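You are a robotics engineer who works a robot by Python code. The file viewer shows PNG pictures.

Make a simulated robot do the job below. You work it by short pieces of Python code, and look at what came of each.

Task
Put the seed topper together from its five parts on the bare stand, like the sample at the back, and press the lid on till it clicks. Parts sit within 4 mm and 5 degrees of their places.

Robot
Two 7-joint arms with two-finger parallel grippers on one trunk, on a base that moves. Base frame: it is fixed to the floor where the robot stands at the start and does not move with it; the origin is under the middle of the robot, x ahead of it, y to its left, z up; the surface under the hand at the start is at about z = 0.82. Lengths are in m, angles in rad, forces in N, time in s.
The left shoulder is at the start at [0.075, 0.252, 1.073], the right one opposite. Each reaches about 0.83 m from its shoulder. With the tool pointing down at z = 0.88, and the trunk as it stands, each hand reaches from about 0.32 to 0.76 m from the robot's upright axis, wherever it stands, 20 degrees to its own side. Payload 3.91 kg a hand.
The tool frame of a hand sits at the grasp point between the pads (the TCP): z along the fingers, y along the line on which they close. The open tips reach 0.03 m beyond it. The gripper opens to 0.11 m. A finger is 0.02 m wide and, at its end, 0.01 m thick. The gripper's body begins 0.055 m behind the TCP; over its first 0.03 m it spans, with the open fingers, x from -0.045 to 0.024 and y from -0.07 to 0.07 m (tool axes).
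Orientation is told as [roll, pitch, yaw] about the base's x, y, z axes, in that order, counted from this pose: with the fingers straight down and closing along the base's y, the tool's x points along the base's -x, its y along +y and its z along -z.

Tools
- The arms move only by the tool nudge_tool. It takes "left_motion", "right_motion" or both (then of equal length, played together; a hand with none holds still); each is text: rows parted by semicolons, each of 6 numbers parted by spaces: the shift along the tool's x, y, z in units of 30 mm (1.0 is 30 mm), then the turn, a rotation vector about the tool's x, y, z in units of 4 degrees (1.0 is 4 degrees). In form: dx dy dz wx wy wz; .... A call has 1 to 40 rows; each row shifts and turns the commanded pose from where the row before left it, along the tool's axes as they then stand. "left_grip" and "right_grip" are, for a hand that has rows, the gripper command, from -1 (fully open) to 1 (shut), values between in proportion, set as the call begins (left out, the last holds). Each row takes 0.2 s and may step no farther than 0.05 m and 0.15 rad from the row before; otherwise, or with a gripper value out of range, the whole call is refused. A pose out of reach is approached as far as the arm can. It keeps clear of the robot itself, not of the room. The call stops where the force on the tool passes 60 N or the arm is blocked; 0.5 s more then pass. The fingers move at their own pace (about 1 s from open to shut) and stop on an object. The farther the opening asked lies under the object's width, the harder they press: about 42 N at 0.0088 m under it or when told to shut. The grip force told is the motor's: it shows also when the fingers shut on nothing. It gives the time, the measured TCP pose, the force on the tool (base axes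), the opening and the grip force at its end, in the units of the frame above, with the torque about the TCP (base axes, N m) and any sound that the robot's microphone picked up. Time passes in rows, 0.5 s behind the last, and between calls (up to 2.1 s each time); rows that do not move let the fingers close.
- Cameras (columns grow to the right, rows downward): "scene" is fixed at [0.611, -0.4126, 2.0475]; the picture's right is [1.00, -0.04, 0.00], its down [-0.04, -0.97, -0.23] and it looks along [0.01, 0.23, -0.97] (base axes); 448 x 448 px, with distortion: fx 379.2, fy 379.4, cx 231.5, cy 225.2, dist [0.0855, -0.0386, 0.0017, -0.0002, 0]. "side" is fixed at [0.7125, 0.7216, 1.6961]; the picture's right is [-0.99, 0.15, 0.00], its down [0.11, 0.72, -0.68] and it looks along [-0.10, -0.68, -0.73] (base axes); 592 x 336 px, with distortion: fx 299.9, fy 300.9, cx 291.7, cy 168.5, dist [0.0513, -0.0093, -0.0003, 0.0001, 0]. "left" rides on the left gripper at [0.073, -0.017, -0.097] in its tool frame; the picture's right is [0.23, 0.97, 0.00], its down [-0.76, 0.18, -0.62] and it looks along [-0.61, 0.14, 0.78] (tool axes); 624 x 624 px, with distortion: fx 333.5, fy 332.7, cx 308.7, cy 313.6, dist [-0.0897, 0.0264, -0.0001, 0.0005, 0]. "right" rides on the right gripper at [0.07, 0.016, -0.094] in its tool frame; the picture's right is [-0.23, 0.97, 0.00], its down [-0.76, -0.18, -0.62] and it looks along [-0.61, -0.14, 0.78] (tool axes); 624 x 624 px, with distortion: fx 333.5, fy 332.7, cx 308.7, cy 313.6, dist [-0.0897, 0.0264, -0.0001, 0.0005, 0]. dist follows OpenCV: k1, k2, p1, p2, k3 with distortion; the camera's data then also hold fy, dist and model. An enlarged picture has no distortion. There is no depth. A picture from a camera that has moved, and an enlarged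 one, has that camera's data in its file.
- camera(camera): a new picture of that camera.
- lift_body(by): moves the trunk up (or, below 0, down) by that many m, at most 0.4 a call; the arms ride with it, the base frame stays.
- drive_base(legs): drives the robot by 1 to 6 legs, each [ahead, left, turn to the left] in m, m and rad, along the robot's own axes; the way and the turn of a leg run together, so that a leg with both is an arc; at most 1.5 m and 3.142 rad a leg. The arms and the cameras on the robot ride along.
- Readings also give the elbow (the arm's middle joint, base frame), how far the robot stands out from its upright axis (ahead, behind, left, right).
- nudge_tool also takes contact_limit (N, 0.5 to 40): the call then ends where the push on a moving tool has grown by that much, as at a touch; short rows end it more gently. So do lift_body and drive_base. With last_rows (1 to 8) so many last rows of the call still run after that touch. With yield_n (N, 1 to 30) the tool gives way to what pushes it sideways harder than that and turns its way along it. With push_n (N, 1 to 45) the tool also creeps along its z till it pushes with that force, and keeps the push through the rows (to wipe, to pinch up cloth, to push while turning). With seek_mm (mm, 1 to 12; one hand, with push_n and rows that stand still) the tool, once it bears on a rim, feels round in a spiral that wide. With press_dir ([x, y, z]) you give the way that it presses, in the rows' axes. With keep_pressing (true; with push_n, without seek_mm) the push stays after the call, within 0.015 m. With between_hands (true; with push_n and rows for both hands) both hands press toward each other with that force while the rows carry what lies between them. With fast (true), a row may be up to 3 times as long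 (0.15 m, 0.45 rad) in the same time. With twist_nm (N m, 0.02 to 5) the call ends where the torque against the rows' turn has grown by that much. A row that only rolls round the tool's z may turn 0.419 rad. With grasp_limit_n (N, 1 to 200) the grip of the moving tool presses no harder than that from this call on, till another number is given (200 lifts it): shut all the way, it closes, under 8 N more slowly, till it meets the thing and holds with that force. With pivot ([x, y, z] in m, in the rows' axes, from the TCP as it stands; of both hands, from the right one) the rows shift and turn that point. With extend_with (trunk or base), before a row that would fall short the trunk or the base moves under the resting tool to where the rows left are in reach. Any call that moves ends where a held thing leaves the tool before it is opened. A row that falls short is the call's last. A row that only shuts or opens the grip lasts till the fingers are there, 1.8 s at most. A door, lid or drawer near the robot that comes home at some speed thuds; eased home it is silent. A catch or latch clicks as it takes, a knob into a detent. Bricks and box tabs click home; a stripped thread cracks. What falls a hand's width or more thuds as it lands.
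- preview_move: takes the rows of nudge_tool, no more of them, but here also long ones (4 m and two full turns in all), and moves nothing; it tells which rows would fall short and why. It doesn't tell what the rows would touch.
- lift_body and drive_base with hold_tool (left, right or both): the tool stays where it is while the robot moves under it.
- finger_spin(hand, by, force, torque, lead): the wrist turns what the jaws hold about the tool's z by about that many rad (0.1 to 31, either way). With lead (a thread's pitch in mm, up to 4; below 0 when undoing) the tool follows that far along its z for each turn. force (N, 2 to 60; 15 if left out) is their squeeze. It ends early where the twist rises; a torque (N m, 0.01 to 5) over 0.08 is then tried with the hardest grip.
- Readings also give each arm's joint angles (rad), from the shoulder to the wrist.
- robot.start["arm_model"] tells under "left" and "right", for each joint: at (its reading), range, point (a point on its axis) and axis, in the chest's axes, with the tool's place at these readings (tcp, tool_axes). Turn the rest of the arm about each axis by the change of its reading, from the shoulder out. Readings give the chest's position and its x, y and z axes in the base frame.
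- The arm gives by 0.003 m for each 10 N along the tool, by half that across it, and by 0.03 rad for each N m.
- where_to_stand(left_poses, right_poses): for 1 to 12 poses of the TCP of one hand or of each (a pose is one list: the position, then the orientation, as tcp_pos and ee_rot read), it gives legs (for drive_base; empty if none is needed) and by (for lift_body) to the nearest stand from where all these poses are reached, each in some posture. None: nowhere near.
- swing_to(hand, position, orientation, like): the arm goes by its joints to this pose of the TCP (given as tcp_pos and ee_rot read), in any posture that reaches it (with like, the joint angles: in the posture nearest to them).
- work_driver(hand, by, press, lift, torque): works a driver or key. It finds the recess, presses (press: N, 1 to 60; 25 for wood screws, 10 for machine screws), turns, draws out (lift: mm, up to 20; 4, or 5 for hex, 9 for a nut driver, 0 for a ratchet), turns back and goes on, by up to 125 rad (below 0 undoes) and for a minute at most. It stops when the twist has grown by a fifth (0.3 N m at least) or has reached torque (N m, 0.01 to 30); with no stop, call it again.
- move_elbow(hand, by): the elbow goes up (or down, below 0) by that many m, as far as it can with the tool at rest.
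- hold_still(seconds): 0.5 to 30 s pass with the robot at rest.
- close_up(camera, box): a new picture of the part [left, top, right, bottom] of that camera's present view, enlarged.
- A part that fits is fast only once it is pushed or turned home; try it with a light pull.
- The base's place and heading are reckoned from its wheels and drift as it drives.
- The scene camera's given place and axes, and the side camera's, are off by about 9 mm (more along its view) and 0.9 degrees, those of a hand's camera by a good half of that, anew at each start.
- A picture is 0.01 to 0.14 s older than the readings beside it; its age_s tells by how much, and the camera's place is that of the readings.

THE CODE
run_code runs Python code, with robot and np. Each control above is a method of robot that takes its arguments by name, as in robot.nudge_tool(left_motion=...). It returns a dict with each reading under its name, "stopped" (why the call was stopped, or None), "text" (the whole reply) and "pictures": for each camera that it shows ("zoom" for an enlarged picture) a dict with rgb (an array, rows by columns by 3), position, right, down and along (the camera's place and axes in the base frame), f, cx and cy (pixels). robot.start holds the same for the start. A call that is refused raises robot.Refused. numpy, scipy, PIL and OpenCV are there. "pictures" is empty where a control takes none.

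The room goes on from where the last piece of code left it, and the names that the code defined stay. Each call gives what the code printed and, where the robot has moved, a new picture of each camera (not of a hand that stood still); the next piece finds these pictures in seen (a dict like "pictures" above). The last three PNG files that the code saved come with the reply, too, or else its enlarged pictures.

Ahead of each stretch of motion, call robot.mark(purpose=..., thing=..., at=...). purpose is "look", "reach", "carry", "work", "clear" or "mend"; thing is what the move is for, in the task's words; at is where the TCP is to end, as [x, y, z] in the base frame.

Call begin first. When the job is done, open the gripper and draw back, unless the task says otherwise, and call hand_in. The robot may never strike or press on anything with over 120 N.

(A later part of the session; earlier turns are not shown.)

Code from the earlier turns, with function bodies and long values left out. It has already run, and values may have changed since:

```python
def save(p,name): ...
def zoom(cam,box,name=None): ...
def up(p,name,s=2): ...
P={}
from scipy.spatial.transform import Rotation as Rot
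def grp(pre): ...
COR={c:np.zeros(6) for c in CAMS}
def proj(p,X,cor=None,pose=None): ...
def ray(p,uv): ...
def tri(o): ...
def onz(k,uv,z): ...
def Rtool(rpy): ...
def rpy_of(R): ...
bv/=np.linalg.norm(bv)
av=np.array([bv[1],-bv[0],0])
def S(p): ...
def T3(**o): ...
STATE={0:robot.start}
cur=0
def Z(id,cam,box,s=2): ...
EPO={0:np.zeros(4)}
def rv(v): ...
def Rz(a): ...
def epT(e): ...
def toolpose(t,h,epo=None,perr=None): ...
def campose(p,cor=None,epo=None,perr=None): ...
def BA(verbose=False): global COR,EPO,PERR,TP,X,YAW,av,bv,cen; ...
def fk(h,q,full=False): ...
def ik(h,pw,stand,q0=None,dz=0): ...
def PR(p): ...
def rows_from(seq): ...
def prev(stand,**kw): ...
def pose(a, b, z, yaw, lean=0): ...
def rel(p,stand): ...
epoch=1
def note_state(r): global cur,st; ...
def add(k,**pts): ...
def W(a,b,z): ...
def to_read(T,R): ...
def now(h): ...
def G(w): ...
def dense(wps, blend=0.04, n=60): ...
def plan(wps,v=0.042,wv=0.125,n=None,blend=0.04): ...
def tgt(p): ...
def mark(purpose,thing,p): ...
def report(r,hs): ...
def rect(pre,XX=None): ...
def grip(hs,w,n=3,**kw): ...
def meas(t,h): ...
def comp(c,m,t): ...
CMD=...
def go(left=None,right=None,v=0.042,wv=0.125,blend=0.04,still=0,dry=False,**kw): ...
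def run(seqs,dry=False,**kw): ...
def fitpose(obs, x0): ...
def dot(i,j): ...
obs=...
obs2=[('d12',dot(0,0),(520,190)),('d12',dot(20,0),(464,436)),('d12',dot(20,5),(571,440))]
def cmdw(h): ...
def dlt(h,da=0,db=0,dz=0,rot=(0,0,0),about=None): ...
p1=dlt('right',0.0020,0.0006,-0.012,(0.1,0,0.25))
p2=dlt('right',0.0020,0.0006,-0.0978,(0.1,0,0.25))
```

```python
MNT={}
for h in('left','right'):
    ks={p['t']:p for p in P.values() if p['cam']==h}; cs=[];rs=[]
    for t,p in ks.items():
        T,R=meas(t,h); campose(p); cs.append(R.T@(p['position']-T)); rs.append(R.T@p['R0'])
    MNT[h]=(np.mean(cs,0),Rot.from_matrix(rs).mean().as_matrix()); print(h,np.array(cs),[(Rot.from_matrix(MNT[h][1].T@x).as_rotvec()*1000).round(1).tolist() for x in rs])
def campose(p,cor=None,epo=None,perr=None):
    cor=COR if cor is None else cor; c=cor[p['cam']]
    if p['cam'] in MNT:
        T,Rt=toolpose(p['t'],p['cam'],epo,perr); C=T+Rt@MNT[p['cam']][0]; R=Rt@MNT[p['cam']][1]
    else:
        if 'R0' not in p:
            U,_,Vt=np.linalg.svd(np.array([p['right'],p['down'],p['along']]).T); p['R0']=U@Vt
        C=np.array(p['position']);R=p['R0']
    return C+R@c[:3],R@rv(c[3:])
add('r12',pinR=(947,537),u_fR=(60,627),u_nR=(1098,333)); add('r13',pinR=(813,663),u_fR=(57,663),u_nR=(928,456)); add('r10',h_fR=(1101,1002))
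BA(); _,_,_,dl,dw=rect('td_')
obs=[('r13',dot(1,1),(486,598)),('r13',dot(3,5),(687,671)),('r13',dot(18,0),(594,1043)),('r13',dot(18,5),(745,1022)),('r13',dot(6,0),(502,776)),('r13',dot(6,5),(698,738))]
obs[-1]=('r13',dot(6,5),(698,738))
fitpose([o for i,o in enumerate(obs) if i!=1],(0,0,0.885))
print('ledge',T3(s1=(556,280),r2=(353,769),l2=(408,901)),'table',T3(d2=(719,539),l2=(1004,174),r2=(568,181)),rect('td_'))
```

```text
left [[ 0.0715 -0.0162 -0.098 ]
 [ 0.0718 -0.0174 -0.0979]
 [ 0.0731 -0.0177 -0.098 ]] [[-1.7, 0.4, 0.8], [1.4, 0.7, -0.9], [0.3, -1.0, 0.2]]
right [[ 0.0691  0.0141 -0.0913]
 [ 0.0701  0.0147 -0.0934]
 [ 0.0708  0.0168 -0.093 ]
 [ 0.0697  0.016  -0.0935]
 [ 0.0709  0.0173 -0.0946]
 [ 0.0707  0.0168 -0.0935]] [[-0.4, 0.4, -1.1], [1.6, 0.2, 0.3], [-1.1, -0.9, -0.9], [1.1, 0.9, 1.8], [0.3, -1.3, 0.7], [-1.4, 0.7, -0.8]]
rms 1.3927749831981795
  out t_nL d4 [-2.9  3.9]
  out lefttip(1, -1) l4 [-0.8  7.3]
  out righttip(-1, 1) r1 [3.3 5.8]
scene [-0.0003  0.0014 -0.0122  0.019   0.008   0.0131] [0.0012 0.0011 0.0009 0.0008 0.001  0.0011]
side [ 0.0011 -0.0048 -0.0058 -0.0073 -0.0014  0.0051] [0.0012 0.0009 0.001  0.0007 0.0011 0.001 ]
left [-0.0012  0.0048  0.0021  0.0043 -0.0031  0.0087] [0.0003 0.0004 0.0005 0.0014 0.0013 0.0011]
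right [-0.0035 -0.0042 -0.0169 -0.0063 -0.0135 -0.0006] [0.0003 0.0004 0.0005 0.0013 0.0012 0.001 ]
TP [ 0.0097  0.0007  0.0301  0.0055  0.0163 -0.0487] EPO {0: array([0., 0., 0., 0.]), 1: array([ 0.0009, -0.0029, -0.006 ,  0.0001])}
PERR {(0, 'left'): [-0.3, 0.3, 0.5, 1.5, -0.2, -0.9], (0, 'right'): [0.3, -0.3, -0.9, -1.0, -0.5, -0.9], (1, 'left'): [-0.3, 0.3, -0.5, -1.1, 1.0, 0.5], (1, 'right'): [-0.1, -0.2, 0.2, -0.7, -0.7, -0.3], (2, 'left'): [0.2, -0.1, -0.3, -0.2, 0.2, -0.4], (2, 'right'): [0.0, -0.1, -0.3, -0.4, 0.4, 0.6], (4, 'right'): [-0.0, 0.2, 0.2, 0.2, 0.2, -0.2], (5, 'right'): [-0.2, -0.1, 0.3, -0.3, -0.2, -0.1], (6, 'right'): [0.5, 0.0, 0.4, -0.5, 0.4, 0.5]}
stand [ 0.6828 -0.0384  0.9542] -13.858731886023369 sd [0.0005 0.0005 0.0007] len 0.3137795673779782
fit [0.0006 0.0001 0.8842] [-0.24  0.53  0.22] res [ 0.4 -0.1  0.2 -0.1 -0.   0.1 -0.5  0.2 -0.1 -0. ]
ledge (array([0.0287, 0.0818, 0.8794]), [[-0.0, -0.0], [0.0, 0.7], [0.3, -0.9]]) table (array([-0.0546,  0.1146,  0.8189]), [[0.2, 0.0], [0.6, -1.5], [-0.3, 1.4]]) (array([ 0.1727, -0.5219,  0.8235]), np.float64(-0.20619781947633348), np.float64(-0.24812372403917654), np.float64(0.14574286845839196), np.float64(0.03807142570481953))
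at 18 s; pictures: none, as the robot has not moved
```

```python
kc=rect('k_')[0]; print('cradle',kc)
print([S(onz(k,uv,z)) for k,uv,z in(('l10',(346,293),0.846),('l10',(919,464),0.846),('l11',(352,759),0.846),('l11',(655,811),0.846),('d6',(560,543),0.8435))])
print('teeth',T3(l11=(529,866),d6=(569,520),s6=(475,175)),T3(l11=(467,854),d6=(548,519),s6=(499,180)))
print('teethR',T3(l10=(721,387),d6=(606,93),s6=(374,658)),T3(l10=(596,350),d6=(587,93),s6=(398,660)))
hc,hy,_,_,_=rect('hr_'); print(hc,hy)
def hop(a,b): # hopper-local to stand coordinates
    c,s=np.cos(np.radians(hy)),np.sin(np.radians(hy)); return hc[0]+c*a-s*b,hc[1]+s*a+c*b
print('handles',T3(s4=(456,98),r3=(808,566),d4=(627,378)),T3(s4=(443,790),d4=(610,104)),hop(0,0.094),hop(0,-0.094))
```

```text
cradle [-0.1204  0.33    0.8468]
[array([-0.1008,  0.2496,  0.846 ]), array([-0.1403,  0.2495,  0.846 ]), array([-0.1008,  0.4128,  0.846 ]), array([-0.1404,  0.4125,  0.846 ]), array([-0.1202,  0.4106,  0.8435])]
teeth (array([-0.1237,  0.4107,  0.8642]), [[-3.4, -2.3], [1.1, -0.1], [-0.2, -0.9]]) (array([-0.1164,  0.4108,  0.8637]), [[-0.7, -2.5], [0.1, -0.1], [-0.1, -1.1]])
teethR (array([-0.1235,  0.2493,  0.8639]), [[-8.7, -11.5], [-0.2, 0.7], [-2.4, -1.3]]) (array([-0.1162,  0.2497,  0.864 ]), [[-1.4, -1.3], [-0.8, 0.1], [-1.3, -0.2]])
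[ 0.0433 -0.4335  0.9287] 9.51574800730749
handles (array([ 0.0275, -0.3413,  0.9131]), [[-0.3, 0.6], [1.0, 0.9], [0.2, 0.2]]) (array([ 0.0585, -0.5263,  0.9122]), [[-0.1, -0.0], [-0.1, 0.0]]) (np.float64(0.027750302447815907), np.float64(-0.3407959249113435)) (np.float64(0.05883021517817271), np.float64(-0.5262090825476704))
at 18 s; pictures: none, as the robot has not moved
```

```python
def handle_pose(side,back=0.0):
    b,lean=(0.098,-18) if side=='left' else (-0.096,10)
    a_,b_=hop(0,b); T,R=PR(pose(a_,b_,0.904,90+hy,lean)); return (T-R[:,2]*(0.016+back),R)
RB=-0.003
pgl=pose(-0.1197,0.3301+RB,0.862,90)
wl=[CMD['left'],tgt(pgl)]
wr=[CMD['right'],tgt(dlt('right',0,0,0.115)),tgt(pose(0.02,-0.2,1.04,93,4)),tgt(handle_pose('right',0.11)),tgt(handle_pose('right',0.07))]
n=len(plan(wr))-1
sr=plan(wr,n=n); sl=plan(wl,n=8)
sr=[sr[0]]*2+sr; sl=[sl[0]]*(len(sr)-len(sl))+sl
mark('reach','roller (right hand: lets go of the tray and clears toward the hopper)',pgl)
r=run({'left':sl,'right':sr},right_grip=G(0.070))
if r and not r['stopped'] and np.linalg.norm(r['left_wrist_force'])<4:
    r=grip(['left'],0,n=1,grasp_limit_n=35)
    Z('l12','left',[90,0,510,420]); Z('s11','scene',[205,155,290,240]); Z('d15','side',[220,135,319,191])
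```

```text
20 rows; every row is in reach
stopped: None clock 22.4
left S [-0.1208  0.3277  0.8626] rpy [ 0.23 -0.11 89.89] F [0.5, 0.8, 0.5] M [0.0, -0.06, 0.0] w 0.062 gf 0.1 q [2.321, 1.82, -1.803, 2.257, -1.634, 1.574, -1.126] elbow [-0.4124  0.4334  1.0523]
right S [ 0.0629 -0.5462  0.9888] rpy [ 0.06 -9.91 99.46] F [0.1, -1.0, 0.3] M [-0.01, -0.02, 0.01] w 0.0696 gf 0.0 q [2.372, 1.164, -1.581, 1.658, 1.855, -1.719, -1.206] elbow [-0.206  -0.6924  1.1079]
["left joints allow a turn about the tool's z of: [1.745, -4.014]", "right joints allow a turn about the tool's z of: [4.189, -1.745]"]
left err a,b,z mm [-1.1  0.6  0.6]
right err a,b,z mm [ 1.3 -3.3  0.1]
stopped: None clock 23.6
left S [-0.1207  0.3276  0.8627] rpy [ 0.23 -0.11 89.89] F [0.6, 0.1, 0.7] M [-0.01, 0.01, -0.03] w 0.0388 gf 32.3 q [2.321, 1.82, -1.803, 2.257, -1.634, 1.574, -1.126] elbow [-0.4124  0.4334  1.0523]
["left joints allow a turn about the tool's z of: [1.745, -4.014]"]
at 24 s; pictures: scene, right, left, side, l12.png, s11.png, d15.png
```

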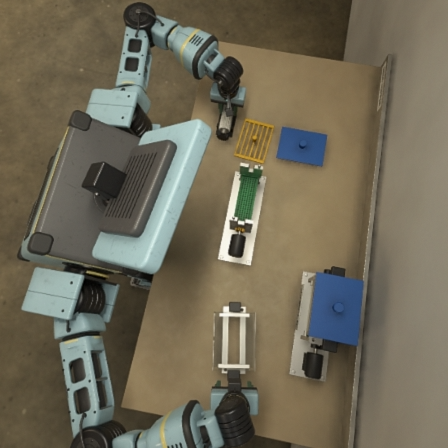

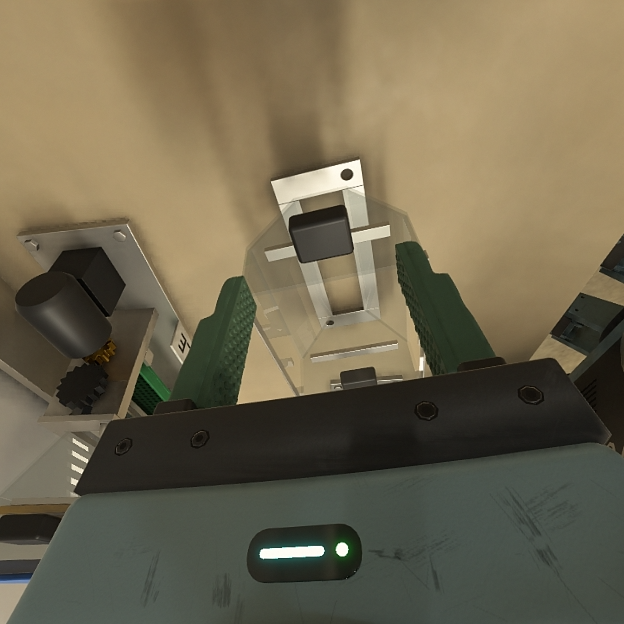

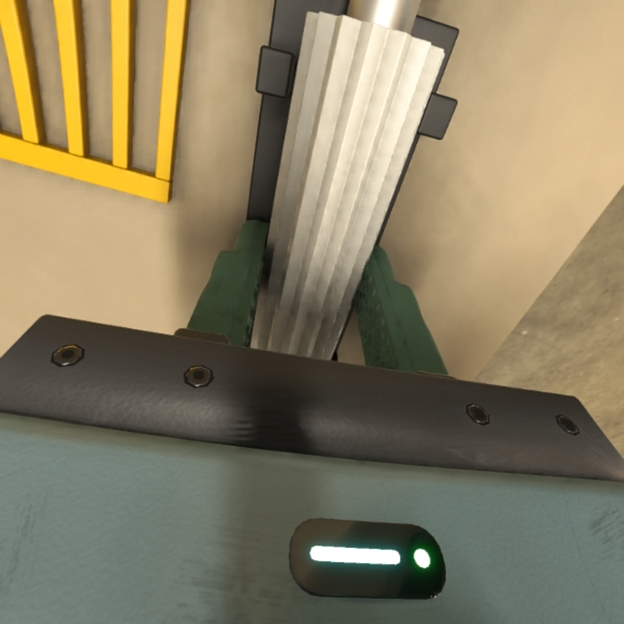

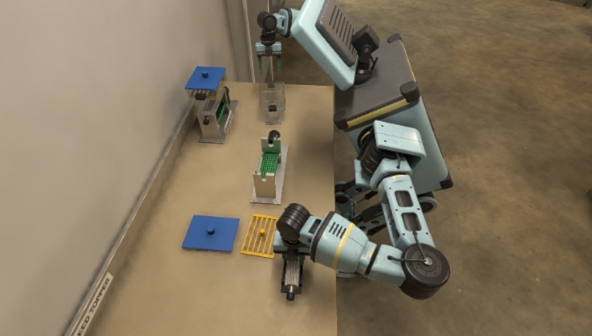

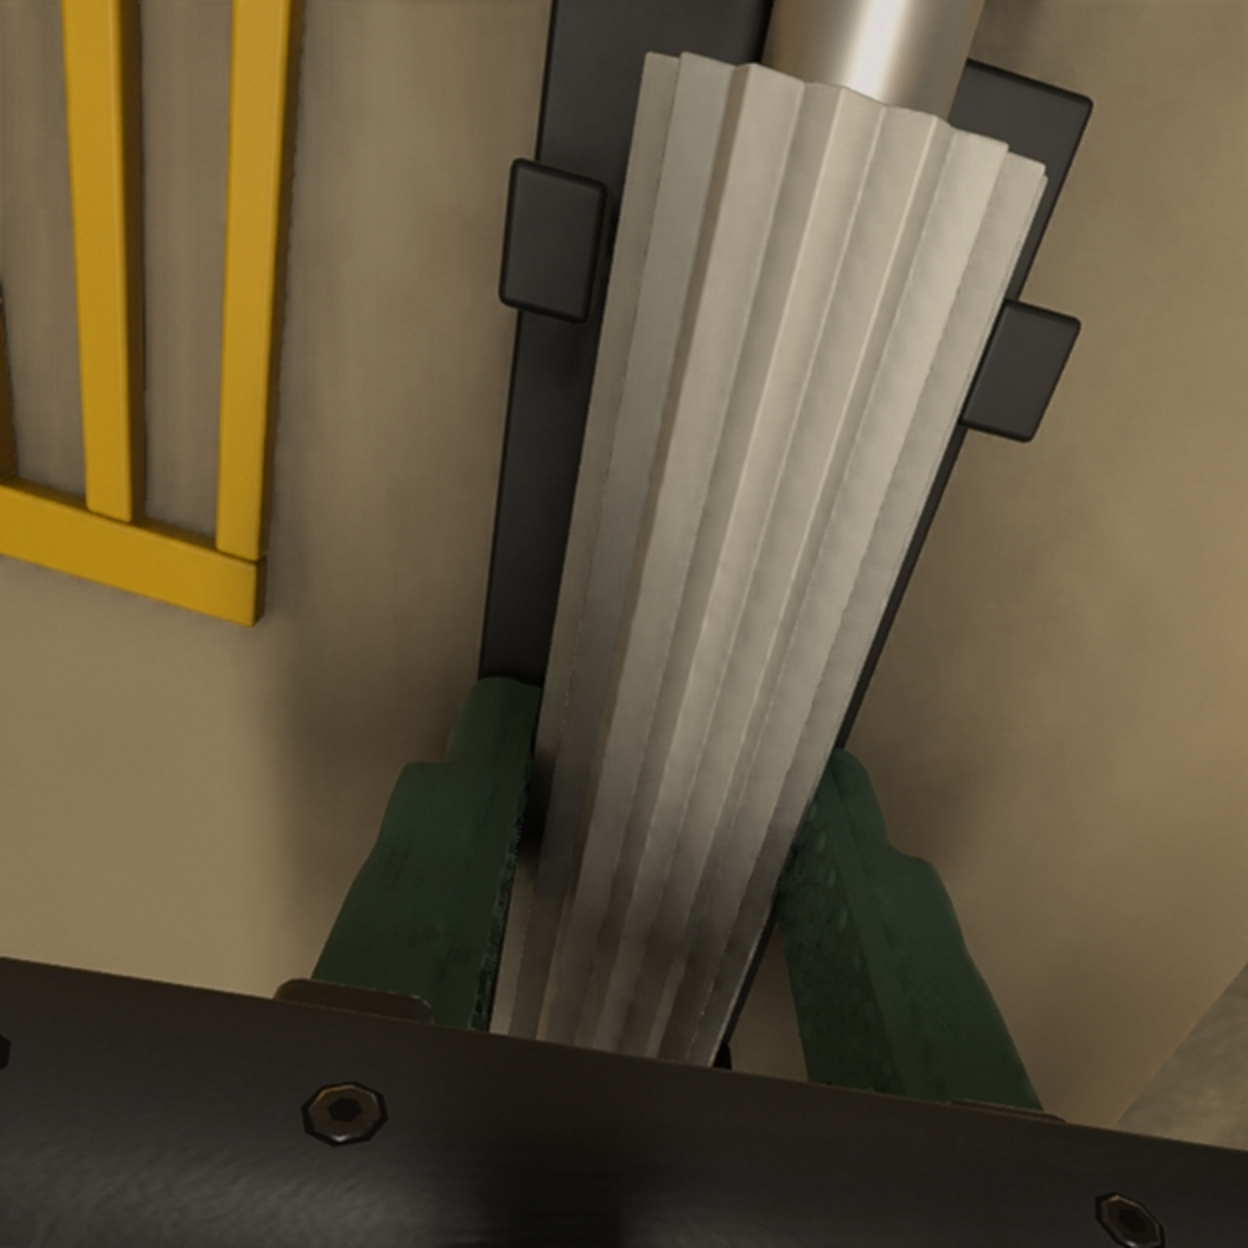

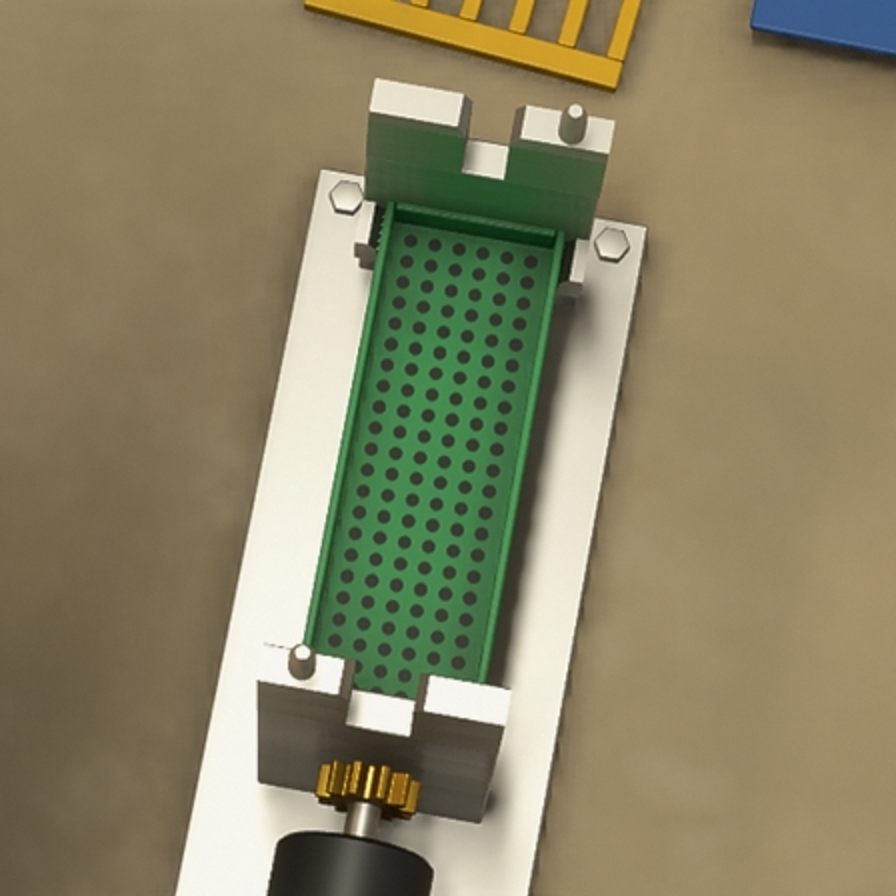

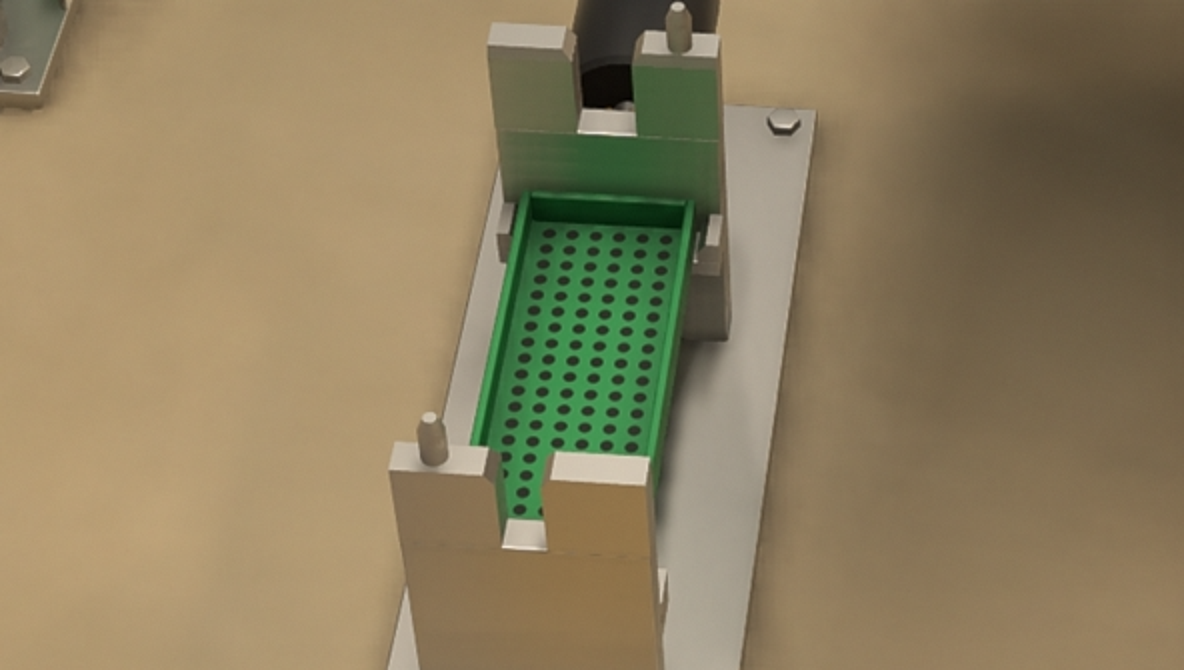

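```python
fitpose([('s11',dot(21,0),(531,261)),('s11',dot(21,5),(411,241)),('s11',dot(2,0),(458,662)),('s11',dot(2,5),(335,640)),('d15',dot(0,0),(549,234)),('d15',dot(0,5),(666,240))],(0,0,0.885))
add('l12',k_fR=(554,240),g_nL=(253,627))
ph=pose(0,RB+0.0005,1.003,90)
mark('carry','roller',pose(0,RB,0.947,90))
r=go(left=[dlt('left',0,0,0.09),pose(-0.06,0.22,1.035,90),pose(0,0.008,1.035,90),ph],blend=0.05,still=2)
Z('l13','left',[90,0,600,510]); Z('s12','scene',[205,155,290,240]); Z('d16','side',[200,120,340,200])
```

```text
fit [0.0003 0.0003 0.8836] [-0.12 -0.14  0.21] res [-0.1  0.5 -0.2 -0.5  0.4  0.1  0.2 -0.   0.3 -0.3  0.1  0.3]
16 rows; every row is in reach
stopped: None clock 26.9
left S [ 0.0002 -0.0037  1.0042] rpy [ 0.23 -0.11 89.89] F [-0.1, 0.7, -3.5] M [-0.01, 0.0, 0.02] w 0.0389 gf 32.0 q [2.468, 0.681, -1.599, 2.011, -1.243, 1.63, -0.232] elbow [-0.1052  0.2899  1.1624]
["left joints allow a turn about the tool's z of: [2.793, -3.316]"]
left err a,b,z mm [ 0.2 -1.2  1.2]
at 27 s; pictures: scene, left, side, l13.png, s12.png, d16.png
```

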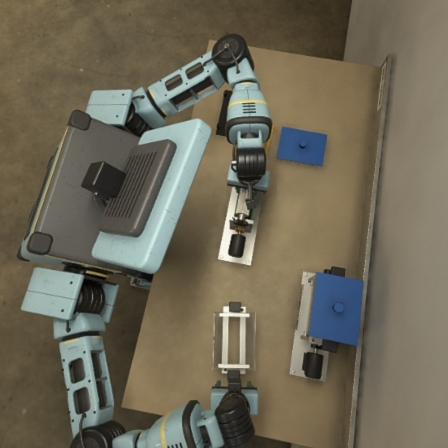

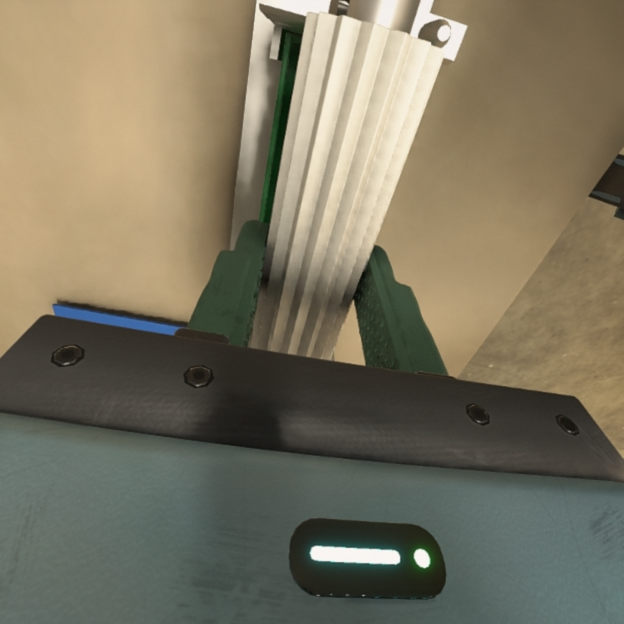

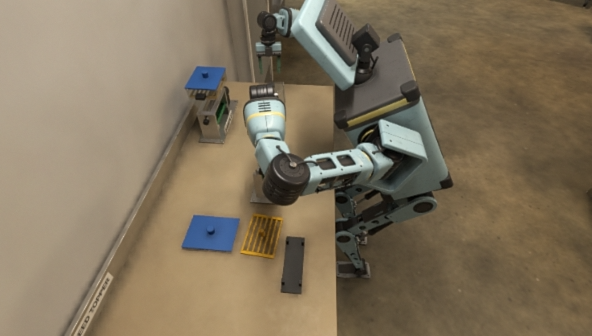

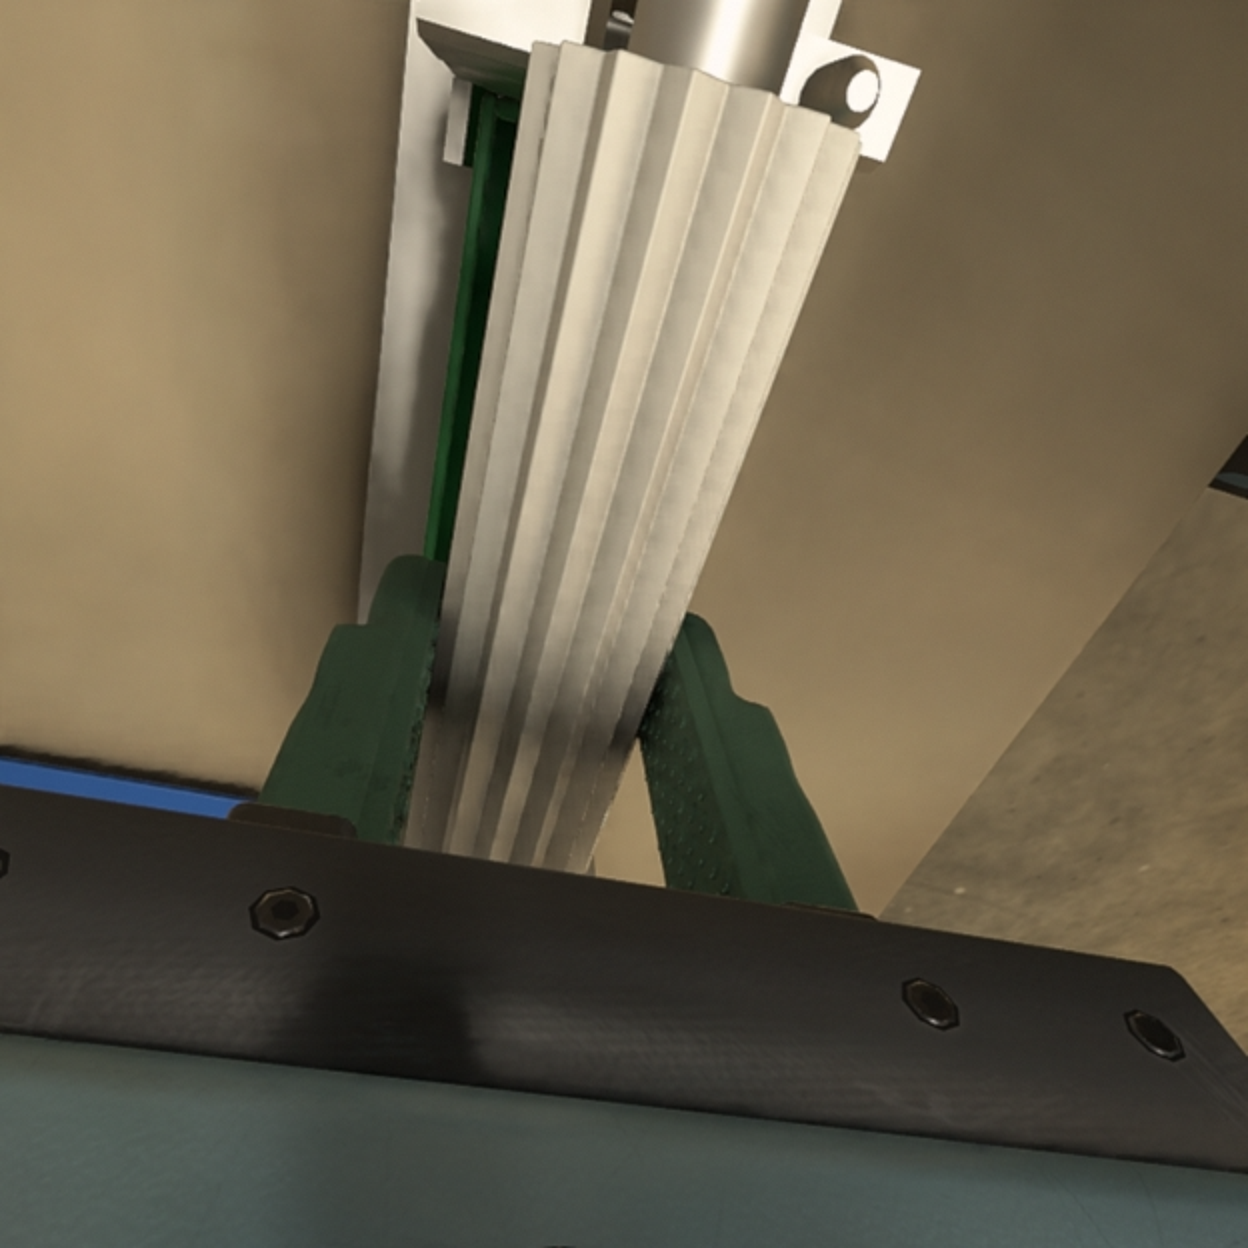

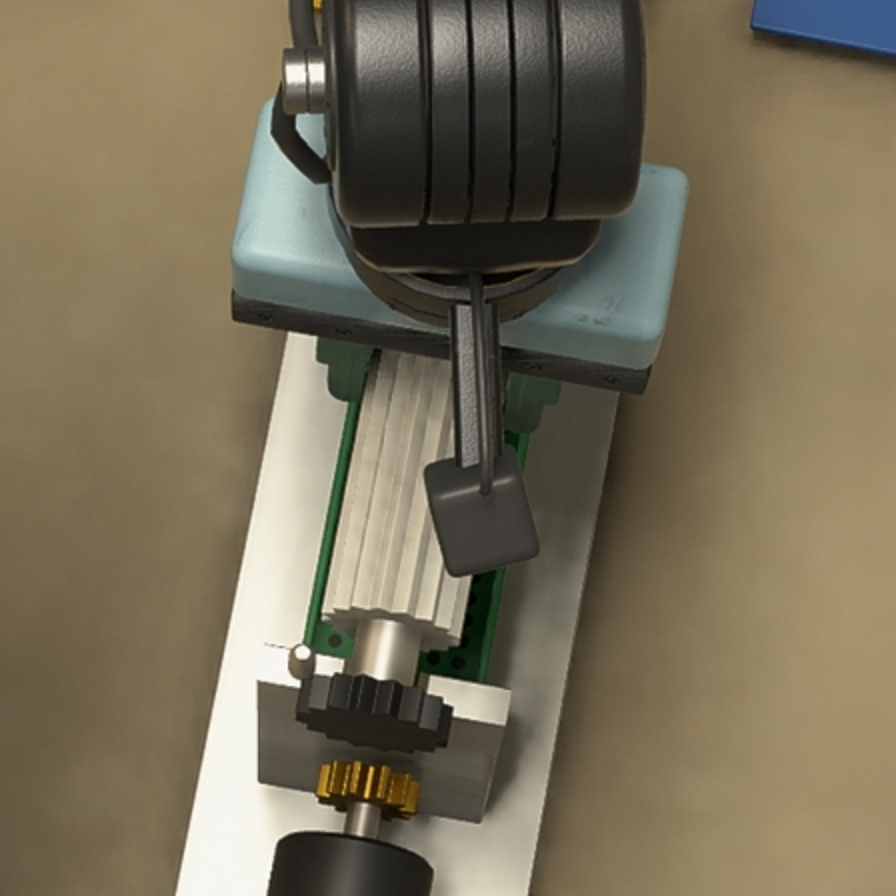

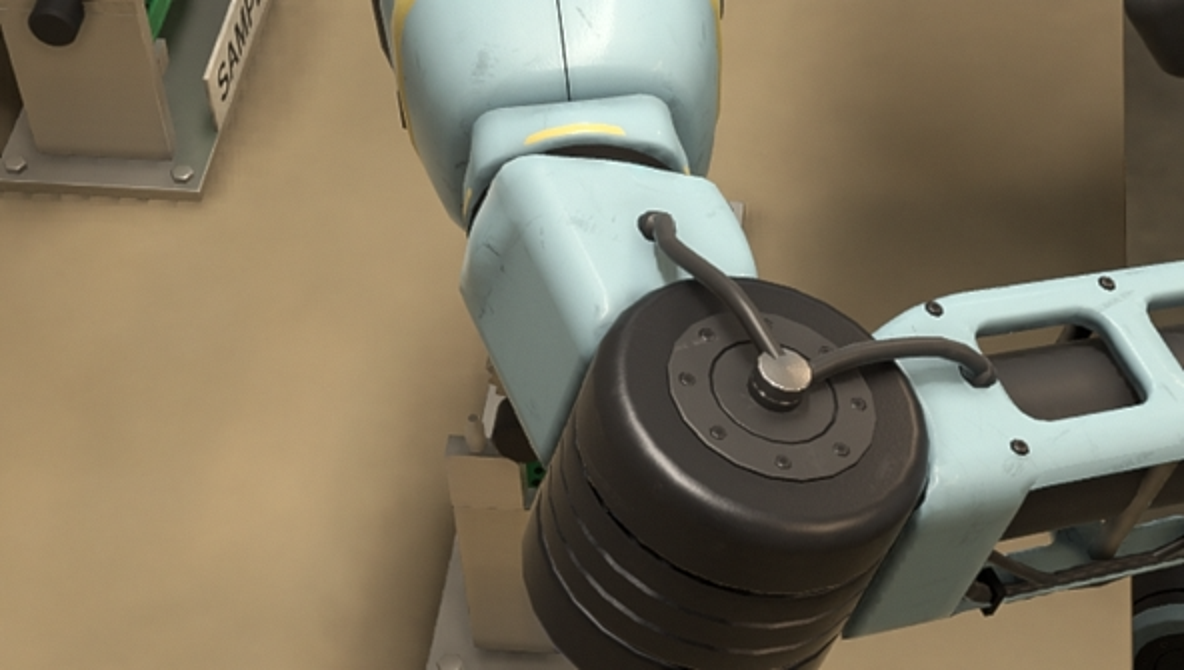

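```python
for n,uv in dict(pinR=(861,89),u_nR=(921,70)).items(): print(n,proj(P['l13'],X[n])-uv)
add('l13',pinR=(861,89),u_nR=(921,70)); BA()
Tl=S(toolpose(cur,'left')[0]); T0=S(toolpose(P['l12']['t'],'left')[0]); print(T0,Tl); dz=Tl[2]-T0[2]
print('in cradle',[S(onz('l12',uv,0.8638)) for uv in((841,86),(936,116))],[S(onz('l12',uv,0.8465)) for uv in((647,52),(1046,176),(491,1030),(714,1060))])
print('now',[S(onz('l13',uv,0.8638+dz)) for uv in((694,69),(772,94))],[S(onz('l13',uv,0.8465+dz)) for uv in((534,42),(861,143),(405,845),(588,870))])
print('tooth',T3(l13=(772,94),s12=(384,608)),T3(l13=(694,69),s12=(408,611)))
print('scene',[S(onz('s12',uv,0.844+dz)) for uv in((355,640),(421,648),(372,727))])
print('upright inner edge',S(onz('l13',(885,162),0.9542)),S(onz('l13',(417,19),0.9542)))
```

```text
pinR [1.7047 7.2975]
u_nR [-1.8907  4.8085]
rms 1.3926713237658404
  out t_nL d4 [-2.9  3.9]
  out lefttip(1, -1) l4 [-1.3  6.9]
  out righttip(-1, 1) r1 [3.3 5.9]
scene [-0.0003  0.0016 -0.0121  0.0191  0.008   0.0132] [0.0012 0.001  0.0009 0.0008 0.001  0.0011]
side [ 0.0011 -0.0049 -0.0058 -0.0074 -0.0014  0.0052] [0.0012 0.0009 0.0009 0.0007 0.001  0.001 ]
left [-0.0012  0.0048  0.0022  0.0043 -0.0032  0.0089] [0.0003 0.0004 0.0005 0.0014 0.0013 0.001 ]
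right [-0.0035 -0.0042 -0.0169 -0.0063 -0.0134 -0.0005] [0.0003 0.0004 0.0005 0.0013 0.0012 0.001 ]
TP [ 0.0097  0.0007  0.0301  0.0055  0.0163 -0.0487] EPO {0: array([0., 0., 0., 0.]), 1: array([ 0.0009, -0.0029, -0.006 ,  0.    ])}
PERR {(0, 'left'): [-0.3, 0.3, 0.6, 1.6, -0.1, -0.8], (0, 'right'): [0.4, -0.3, -0.9, -1.0, -0.5, -0.9], (1, 'left'): [-0.3, 0.2, -0.4, -1.0, 1.0, 0.6], (1, 'right'): [-0.1, -0.2, 0.2, -0.7, -0.7, -0.3], (2, 'left'): [0.2, -0.2, -0.2, -0.3, -0.0, -0.4], (2, 'right'): [0.1, -0.1, -0.3, -0.4, 0.4, 0.6], (4, 'right'): [0.0, 0.2, 0.2, 0.2, 0.2, -0.2], (5, 'right'): [-0.2, -0.2, 0.3, -0.3, -0.1, -0.0], (6, 'right'): [0.5, -0.0, 0.4, -0.4, 0.5, 0.6], (8, 'left'): [0.0, -0.0, -0.2, -0.1, 0.3, 0.0], (9, 'left'): [-0.1, 0.4, -0.0, 0.2, -0.1, -0.3]}
stand [ 0.6828 -0.0384  0.9542] -13.861258255580593 sd [0.0005 0.0005 0.0007] len 0.3137687278571689
[-0.1207  0.3277  0.8624] [-0.0001 -0.0033  1.0041]
in cradle [array([-0.117 ,  0.2497,  0.8638]), array([-0.1249,  0.2497,  0.8638])] [array([-0.1014,  0.2495,  0.8465]), array([-0.1409,  0.2495,  0.8465]), array([-0.1012,  0.3751,  0.8465]), array([-0.1411,  0.3742,  0.8465])]
now [array([ 0.0035, -0.0812,  1.0055]), array([-0.0044, -0.0811,  1.0055])] [array([ 0.0191, -0.0813,  0.9882]), array([-0.0203, -0.0813,  0.9882]), array([0.0194, 0.0444, 0.9882]), array([-0.0204,  0.0436,  0.9882])]
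tooth (array([-0.0035, -0.0812,  1.007 ]), [[-4.5, -5.5], [-1.8, -1.4]]) (array([ 0.0036, -0.081 ,  1.0066]), [[0.4, 0.3], [0.2, 0.1]])
scene [array([-0.0097, -0.086 ,  0.9857]), array([ 0.0087, -0.0848,  0.9857]), array([-0.0006, -0.1097,  0.9857])]
upright inner edge [-0.0361 -0.0833  0.9542] [ 0.0362 -0.0833  0.9542]
at 27 s; pictures: none, as the robot has not moved
```

```python
p1=dlt('left',0.0005,0.0006,-0.008); p2=dlt('left',0.0005,0.0006,-0.0578)
mark('carry','roller',p2)
r=go(left=[p1,p2],v=0.016,blend=0.004,contact_limit=7)
Z('l14','left',[90,0,624,534]); Z('s13','scene',[205,180,280,255]); Z('d17','side',[220,150,319,206])
```

```text
6 rows; every row is in reach
stopped: None clock 29.6
left S [ 0.     -0.0014  0.9468] rpy [ 0.17 -0.11 89.89] F [0.3, -0.3, -0.4] M [0.24, -0.07, 0.0] w 0.0389 gf 32.7 q [2.365, 0.698, -1.651, 2.065, -1.37, 1.553, -0.211] elbow [-0.0949  0.2927  1.1397]
["left joints allow a turn about the tool's z of: [2.793, -3.316]"]
left err a,b,z mm [-0.4  0.4  1.7]
at 30 s; pictures: scene, left, side, l14.png, s13.png, d17.png
```

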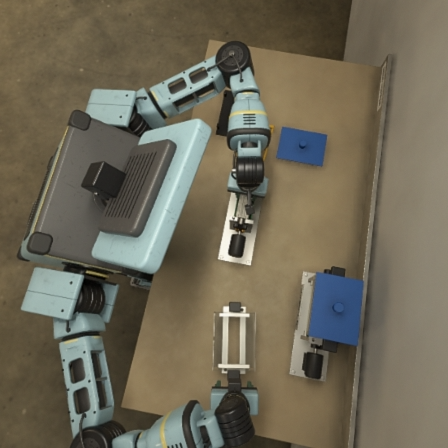

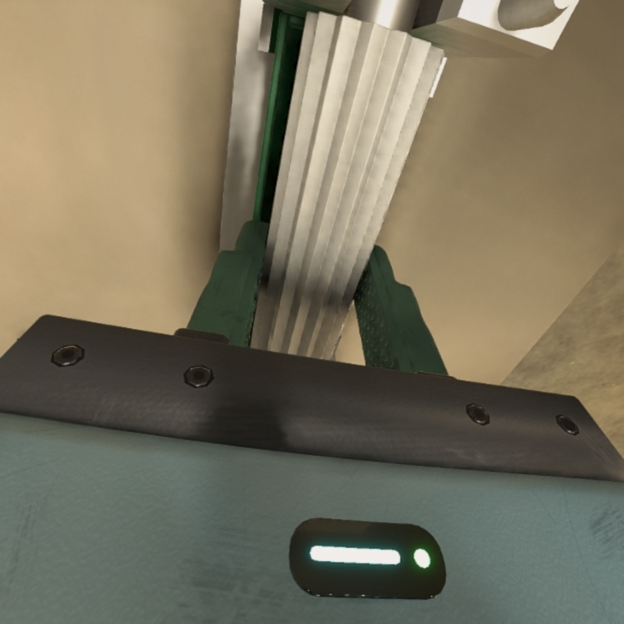

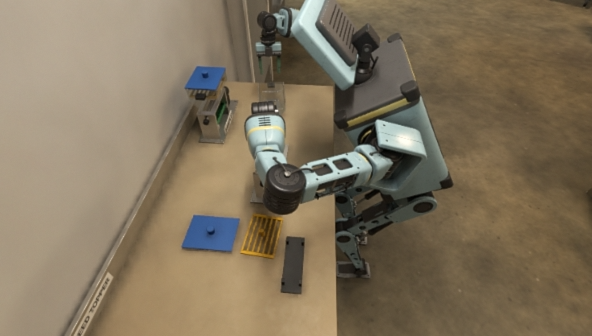

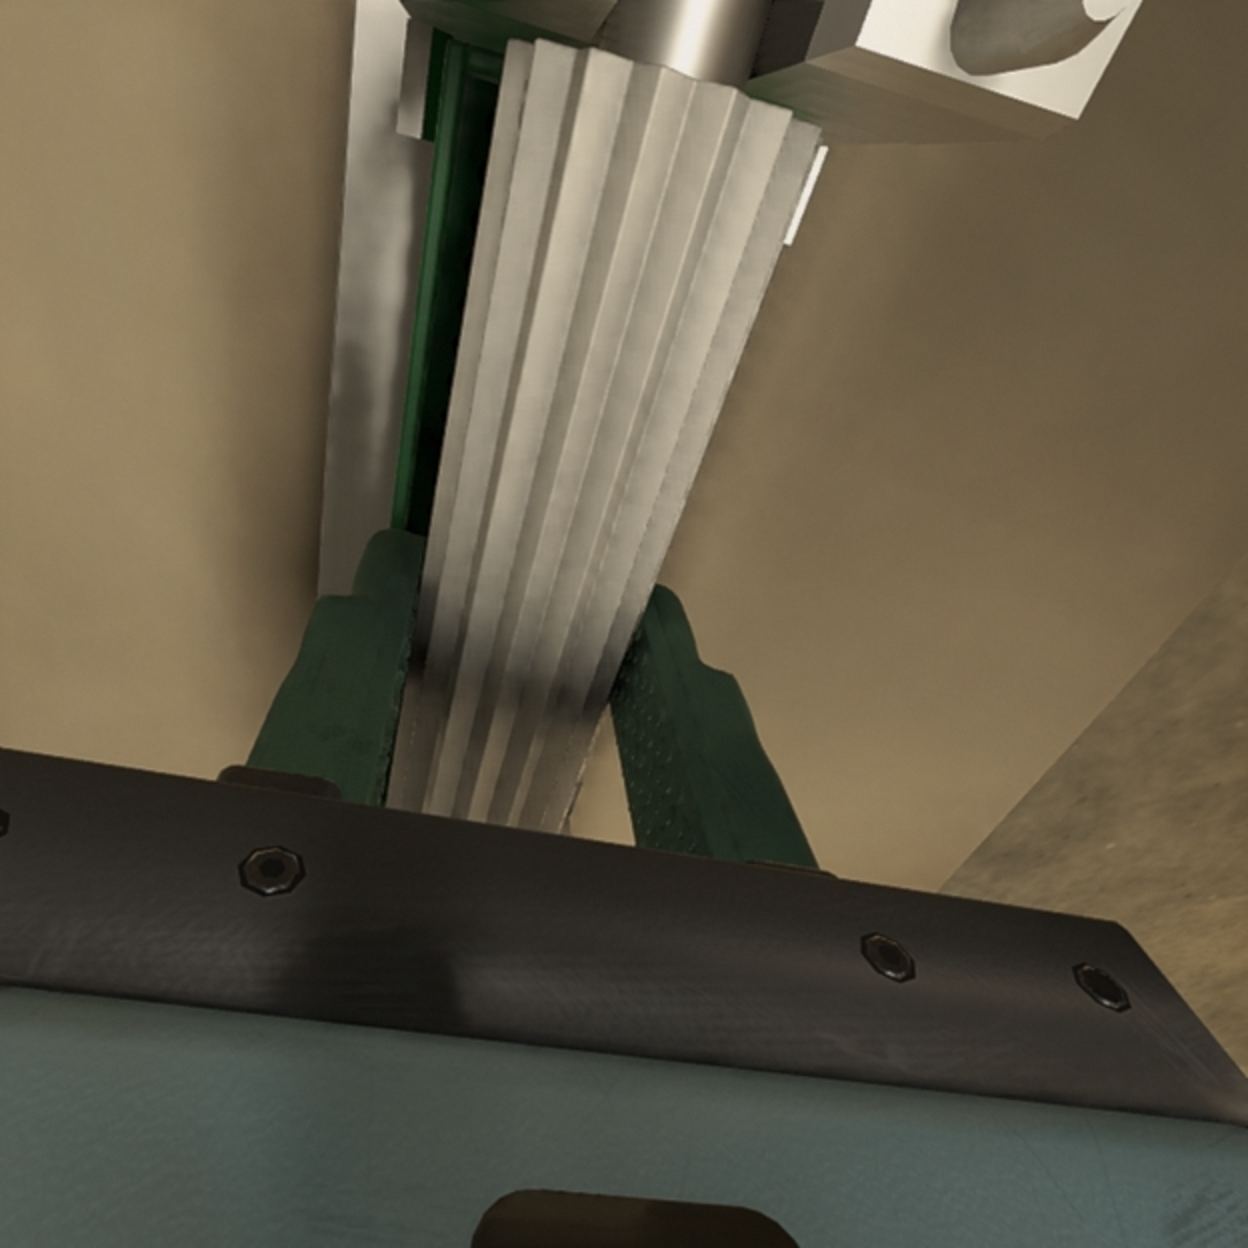

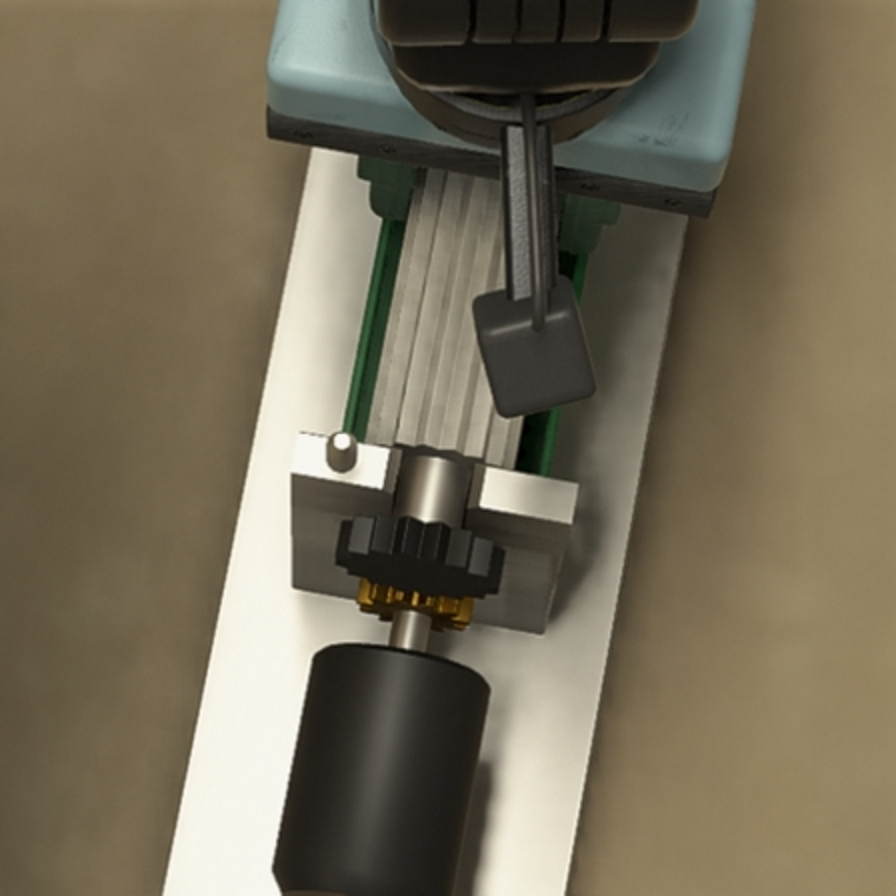

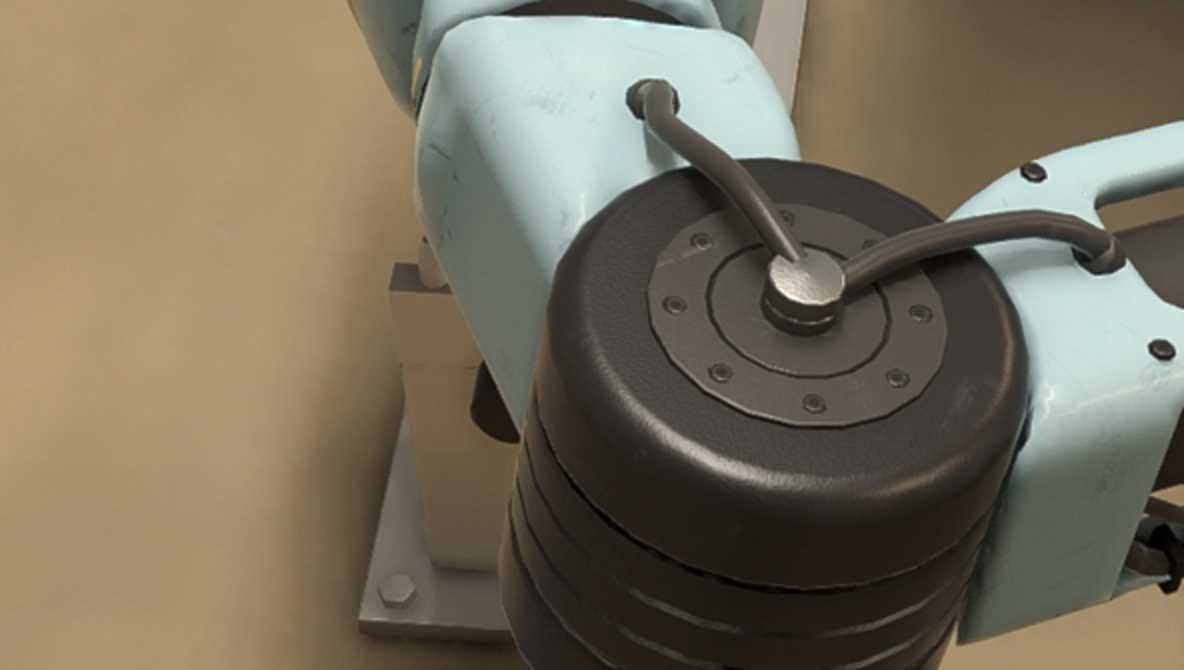

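```python
hc,hy,_,_,_=rect('hr_')
wl=[CMD['left'],tgt(dlt('left',0,0,0.085)),tgt(pose(0.012,-0.18,1.035,95,-12)),tgt(handle_pose('left',0.095)),tgt(handle_pose('left',0.06))]
sl=plan(wl); sl=[sl[0]]*2+sl
mark('reach','hopper (after letting go of the roller)',handle_pose('left'))
r=run({'left':sl},left_grip=G(0.060))
Z('l15','left',[90,0,600,510]); Z('r14','right',[215,140,465,390]); Z('s14','scene',[205,155,290,240])
```

```text
14 rows; every row is in reach
stopped: None clock 33.1
left S [ 0.0228 -0.3143  0.9761] rpy [ 0.17 17.76 99.57] F [0.3, 1.1, 1.4] M [-0.02, -0.02, 0.0] w 0.0598 gf 0.1 q [2.365, -0.072, -1.599, 1.415, -1.349, 1.255, 0.091] elbow [-0.0425  0.0496  1.1544]
["left joints allow a turn about the tool's z of: [2.967, -3.142]"]
left err a,b,z mm [-0.4 -0.6 -0.1]
at 33 s; pictures: scene, left, side, l15.png, r14.png, s14.png
```

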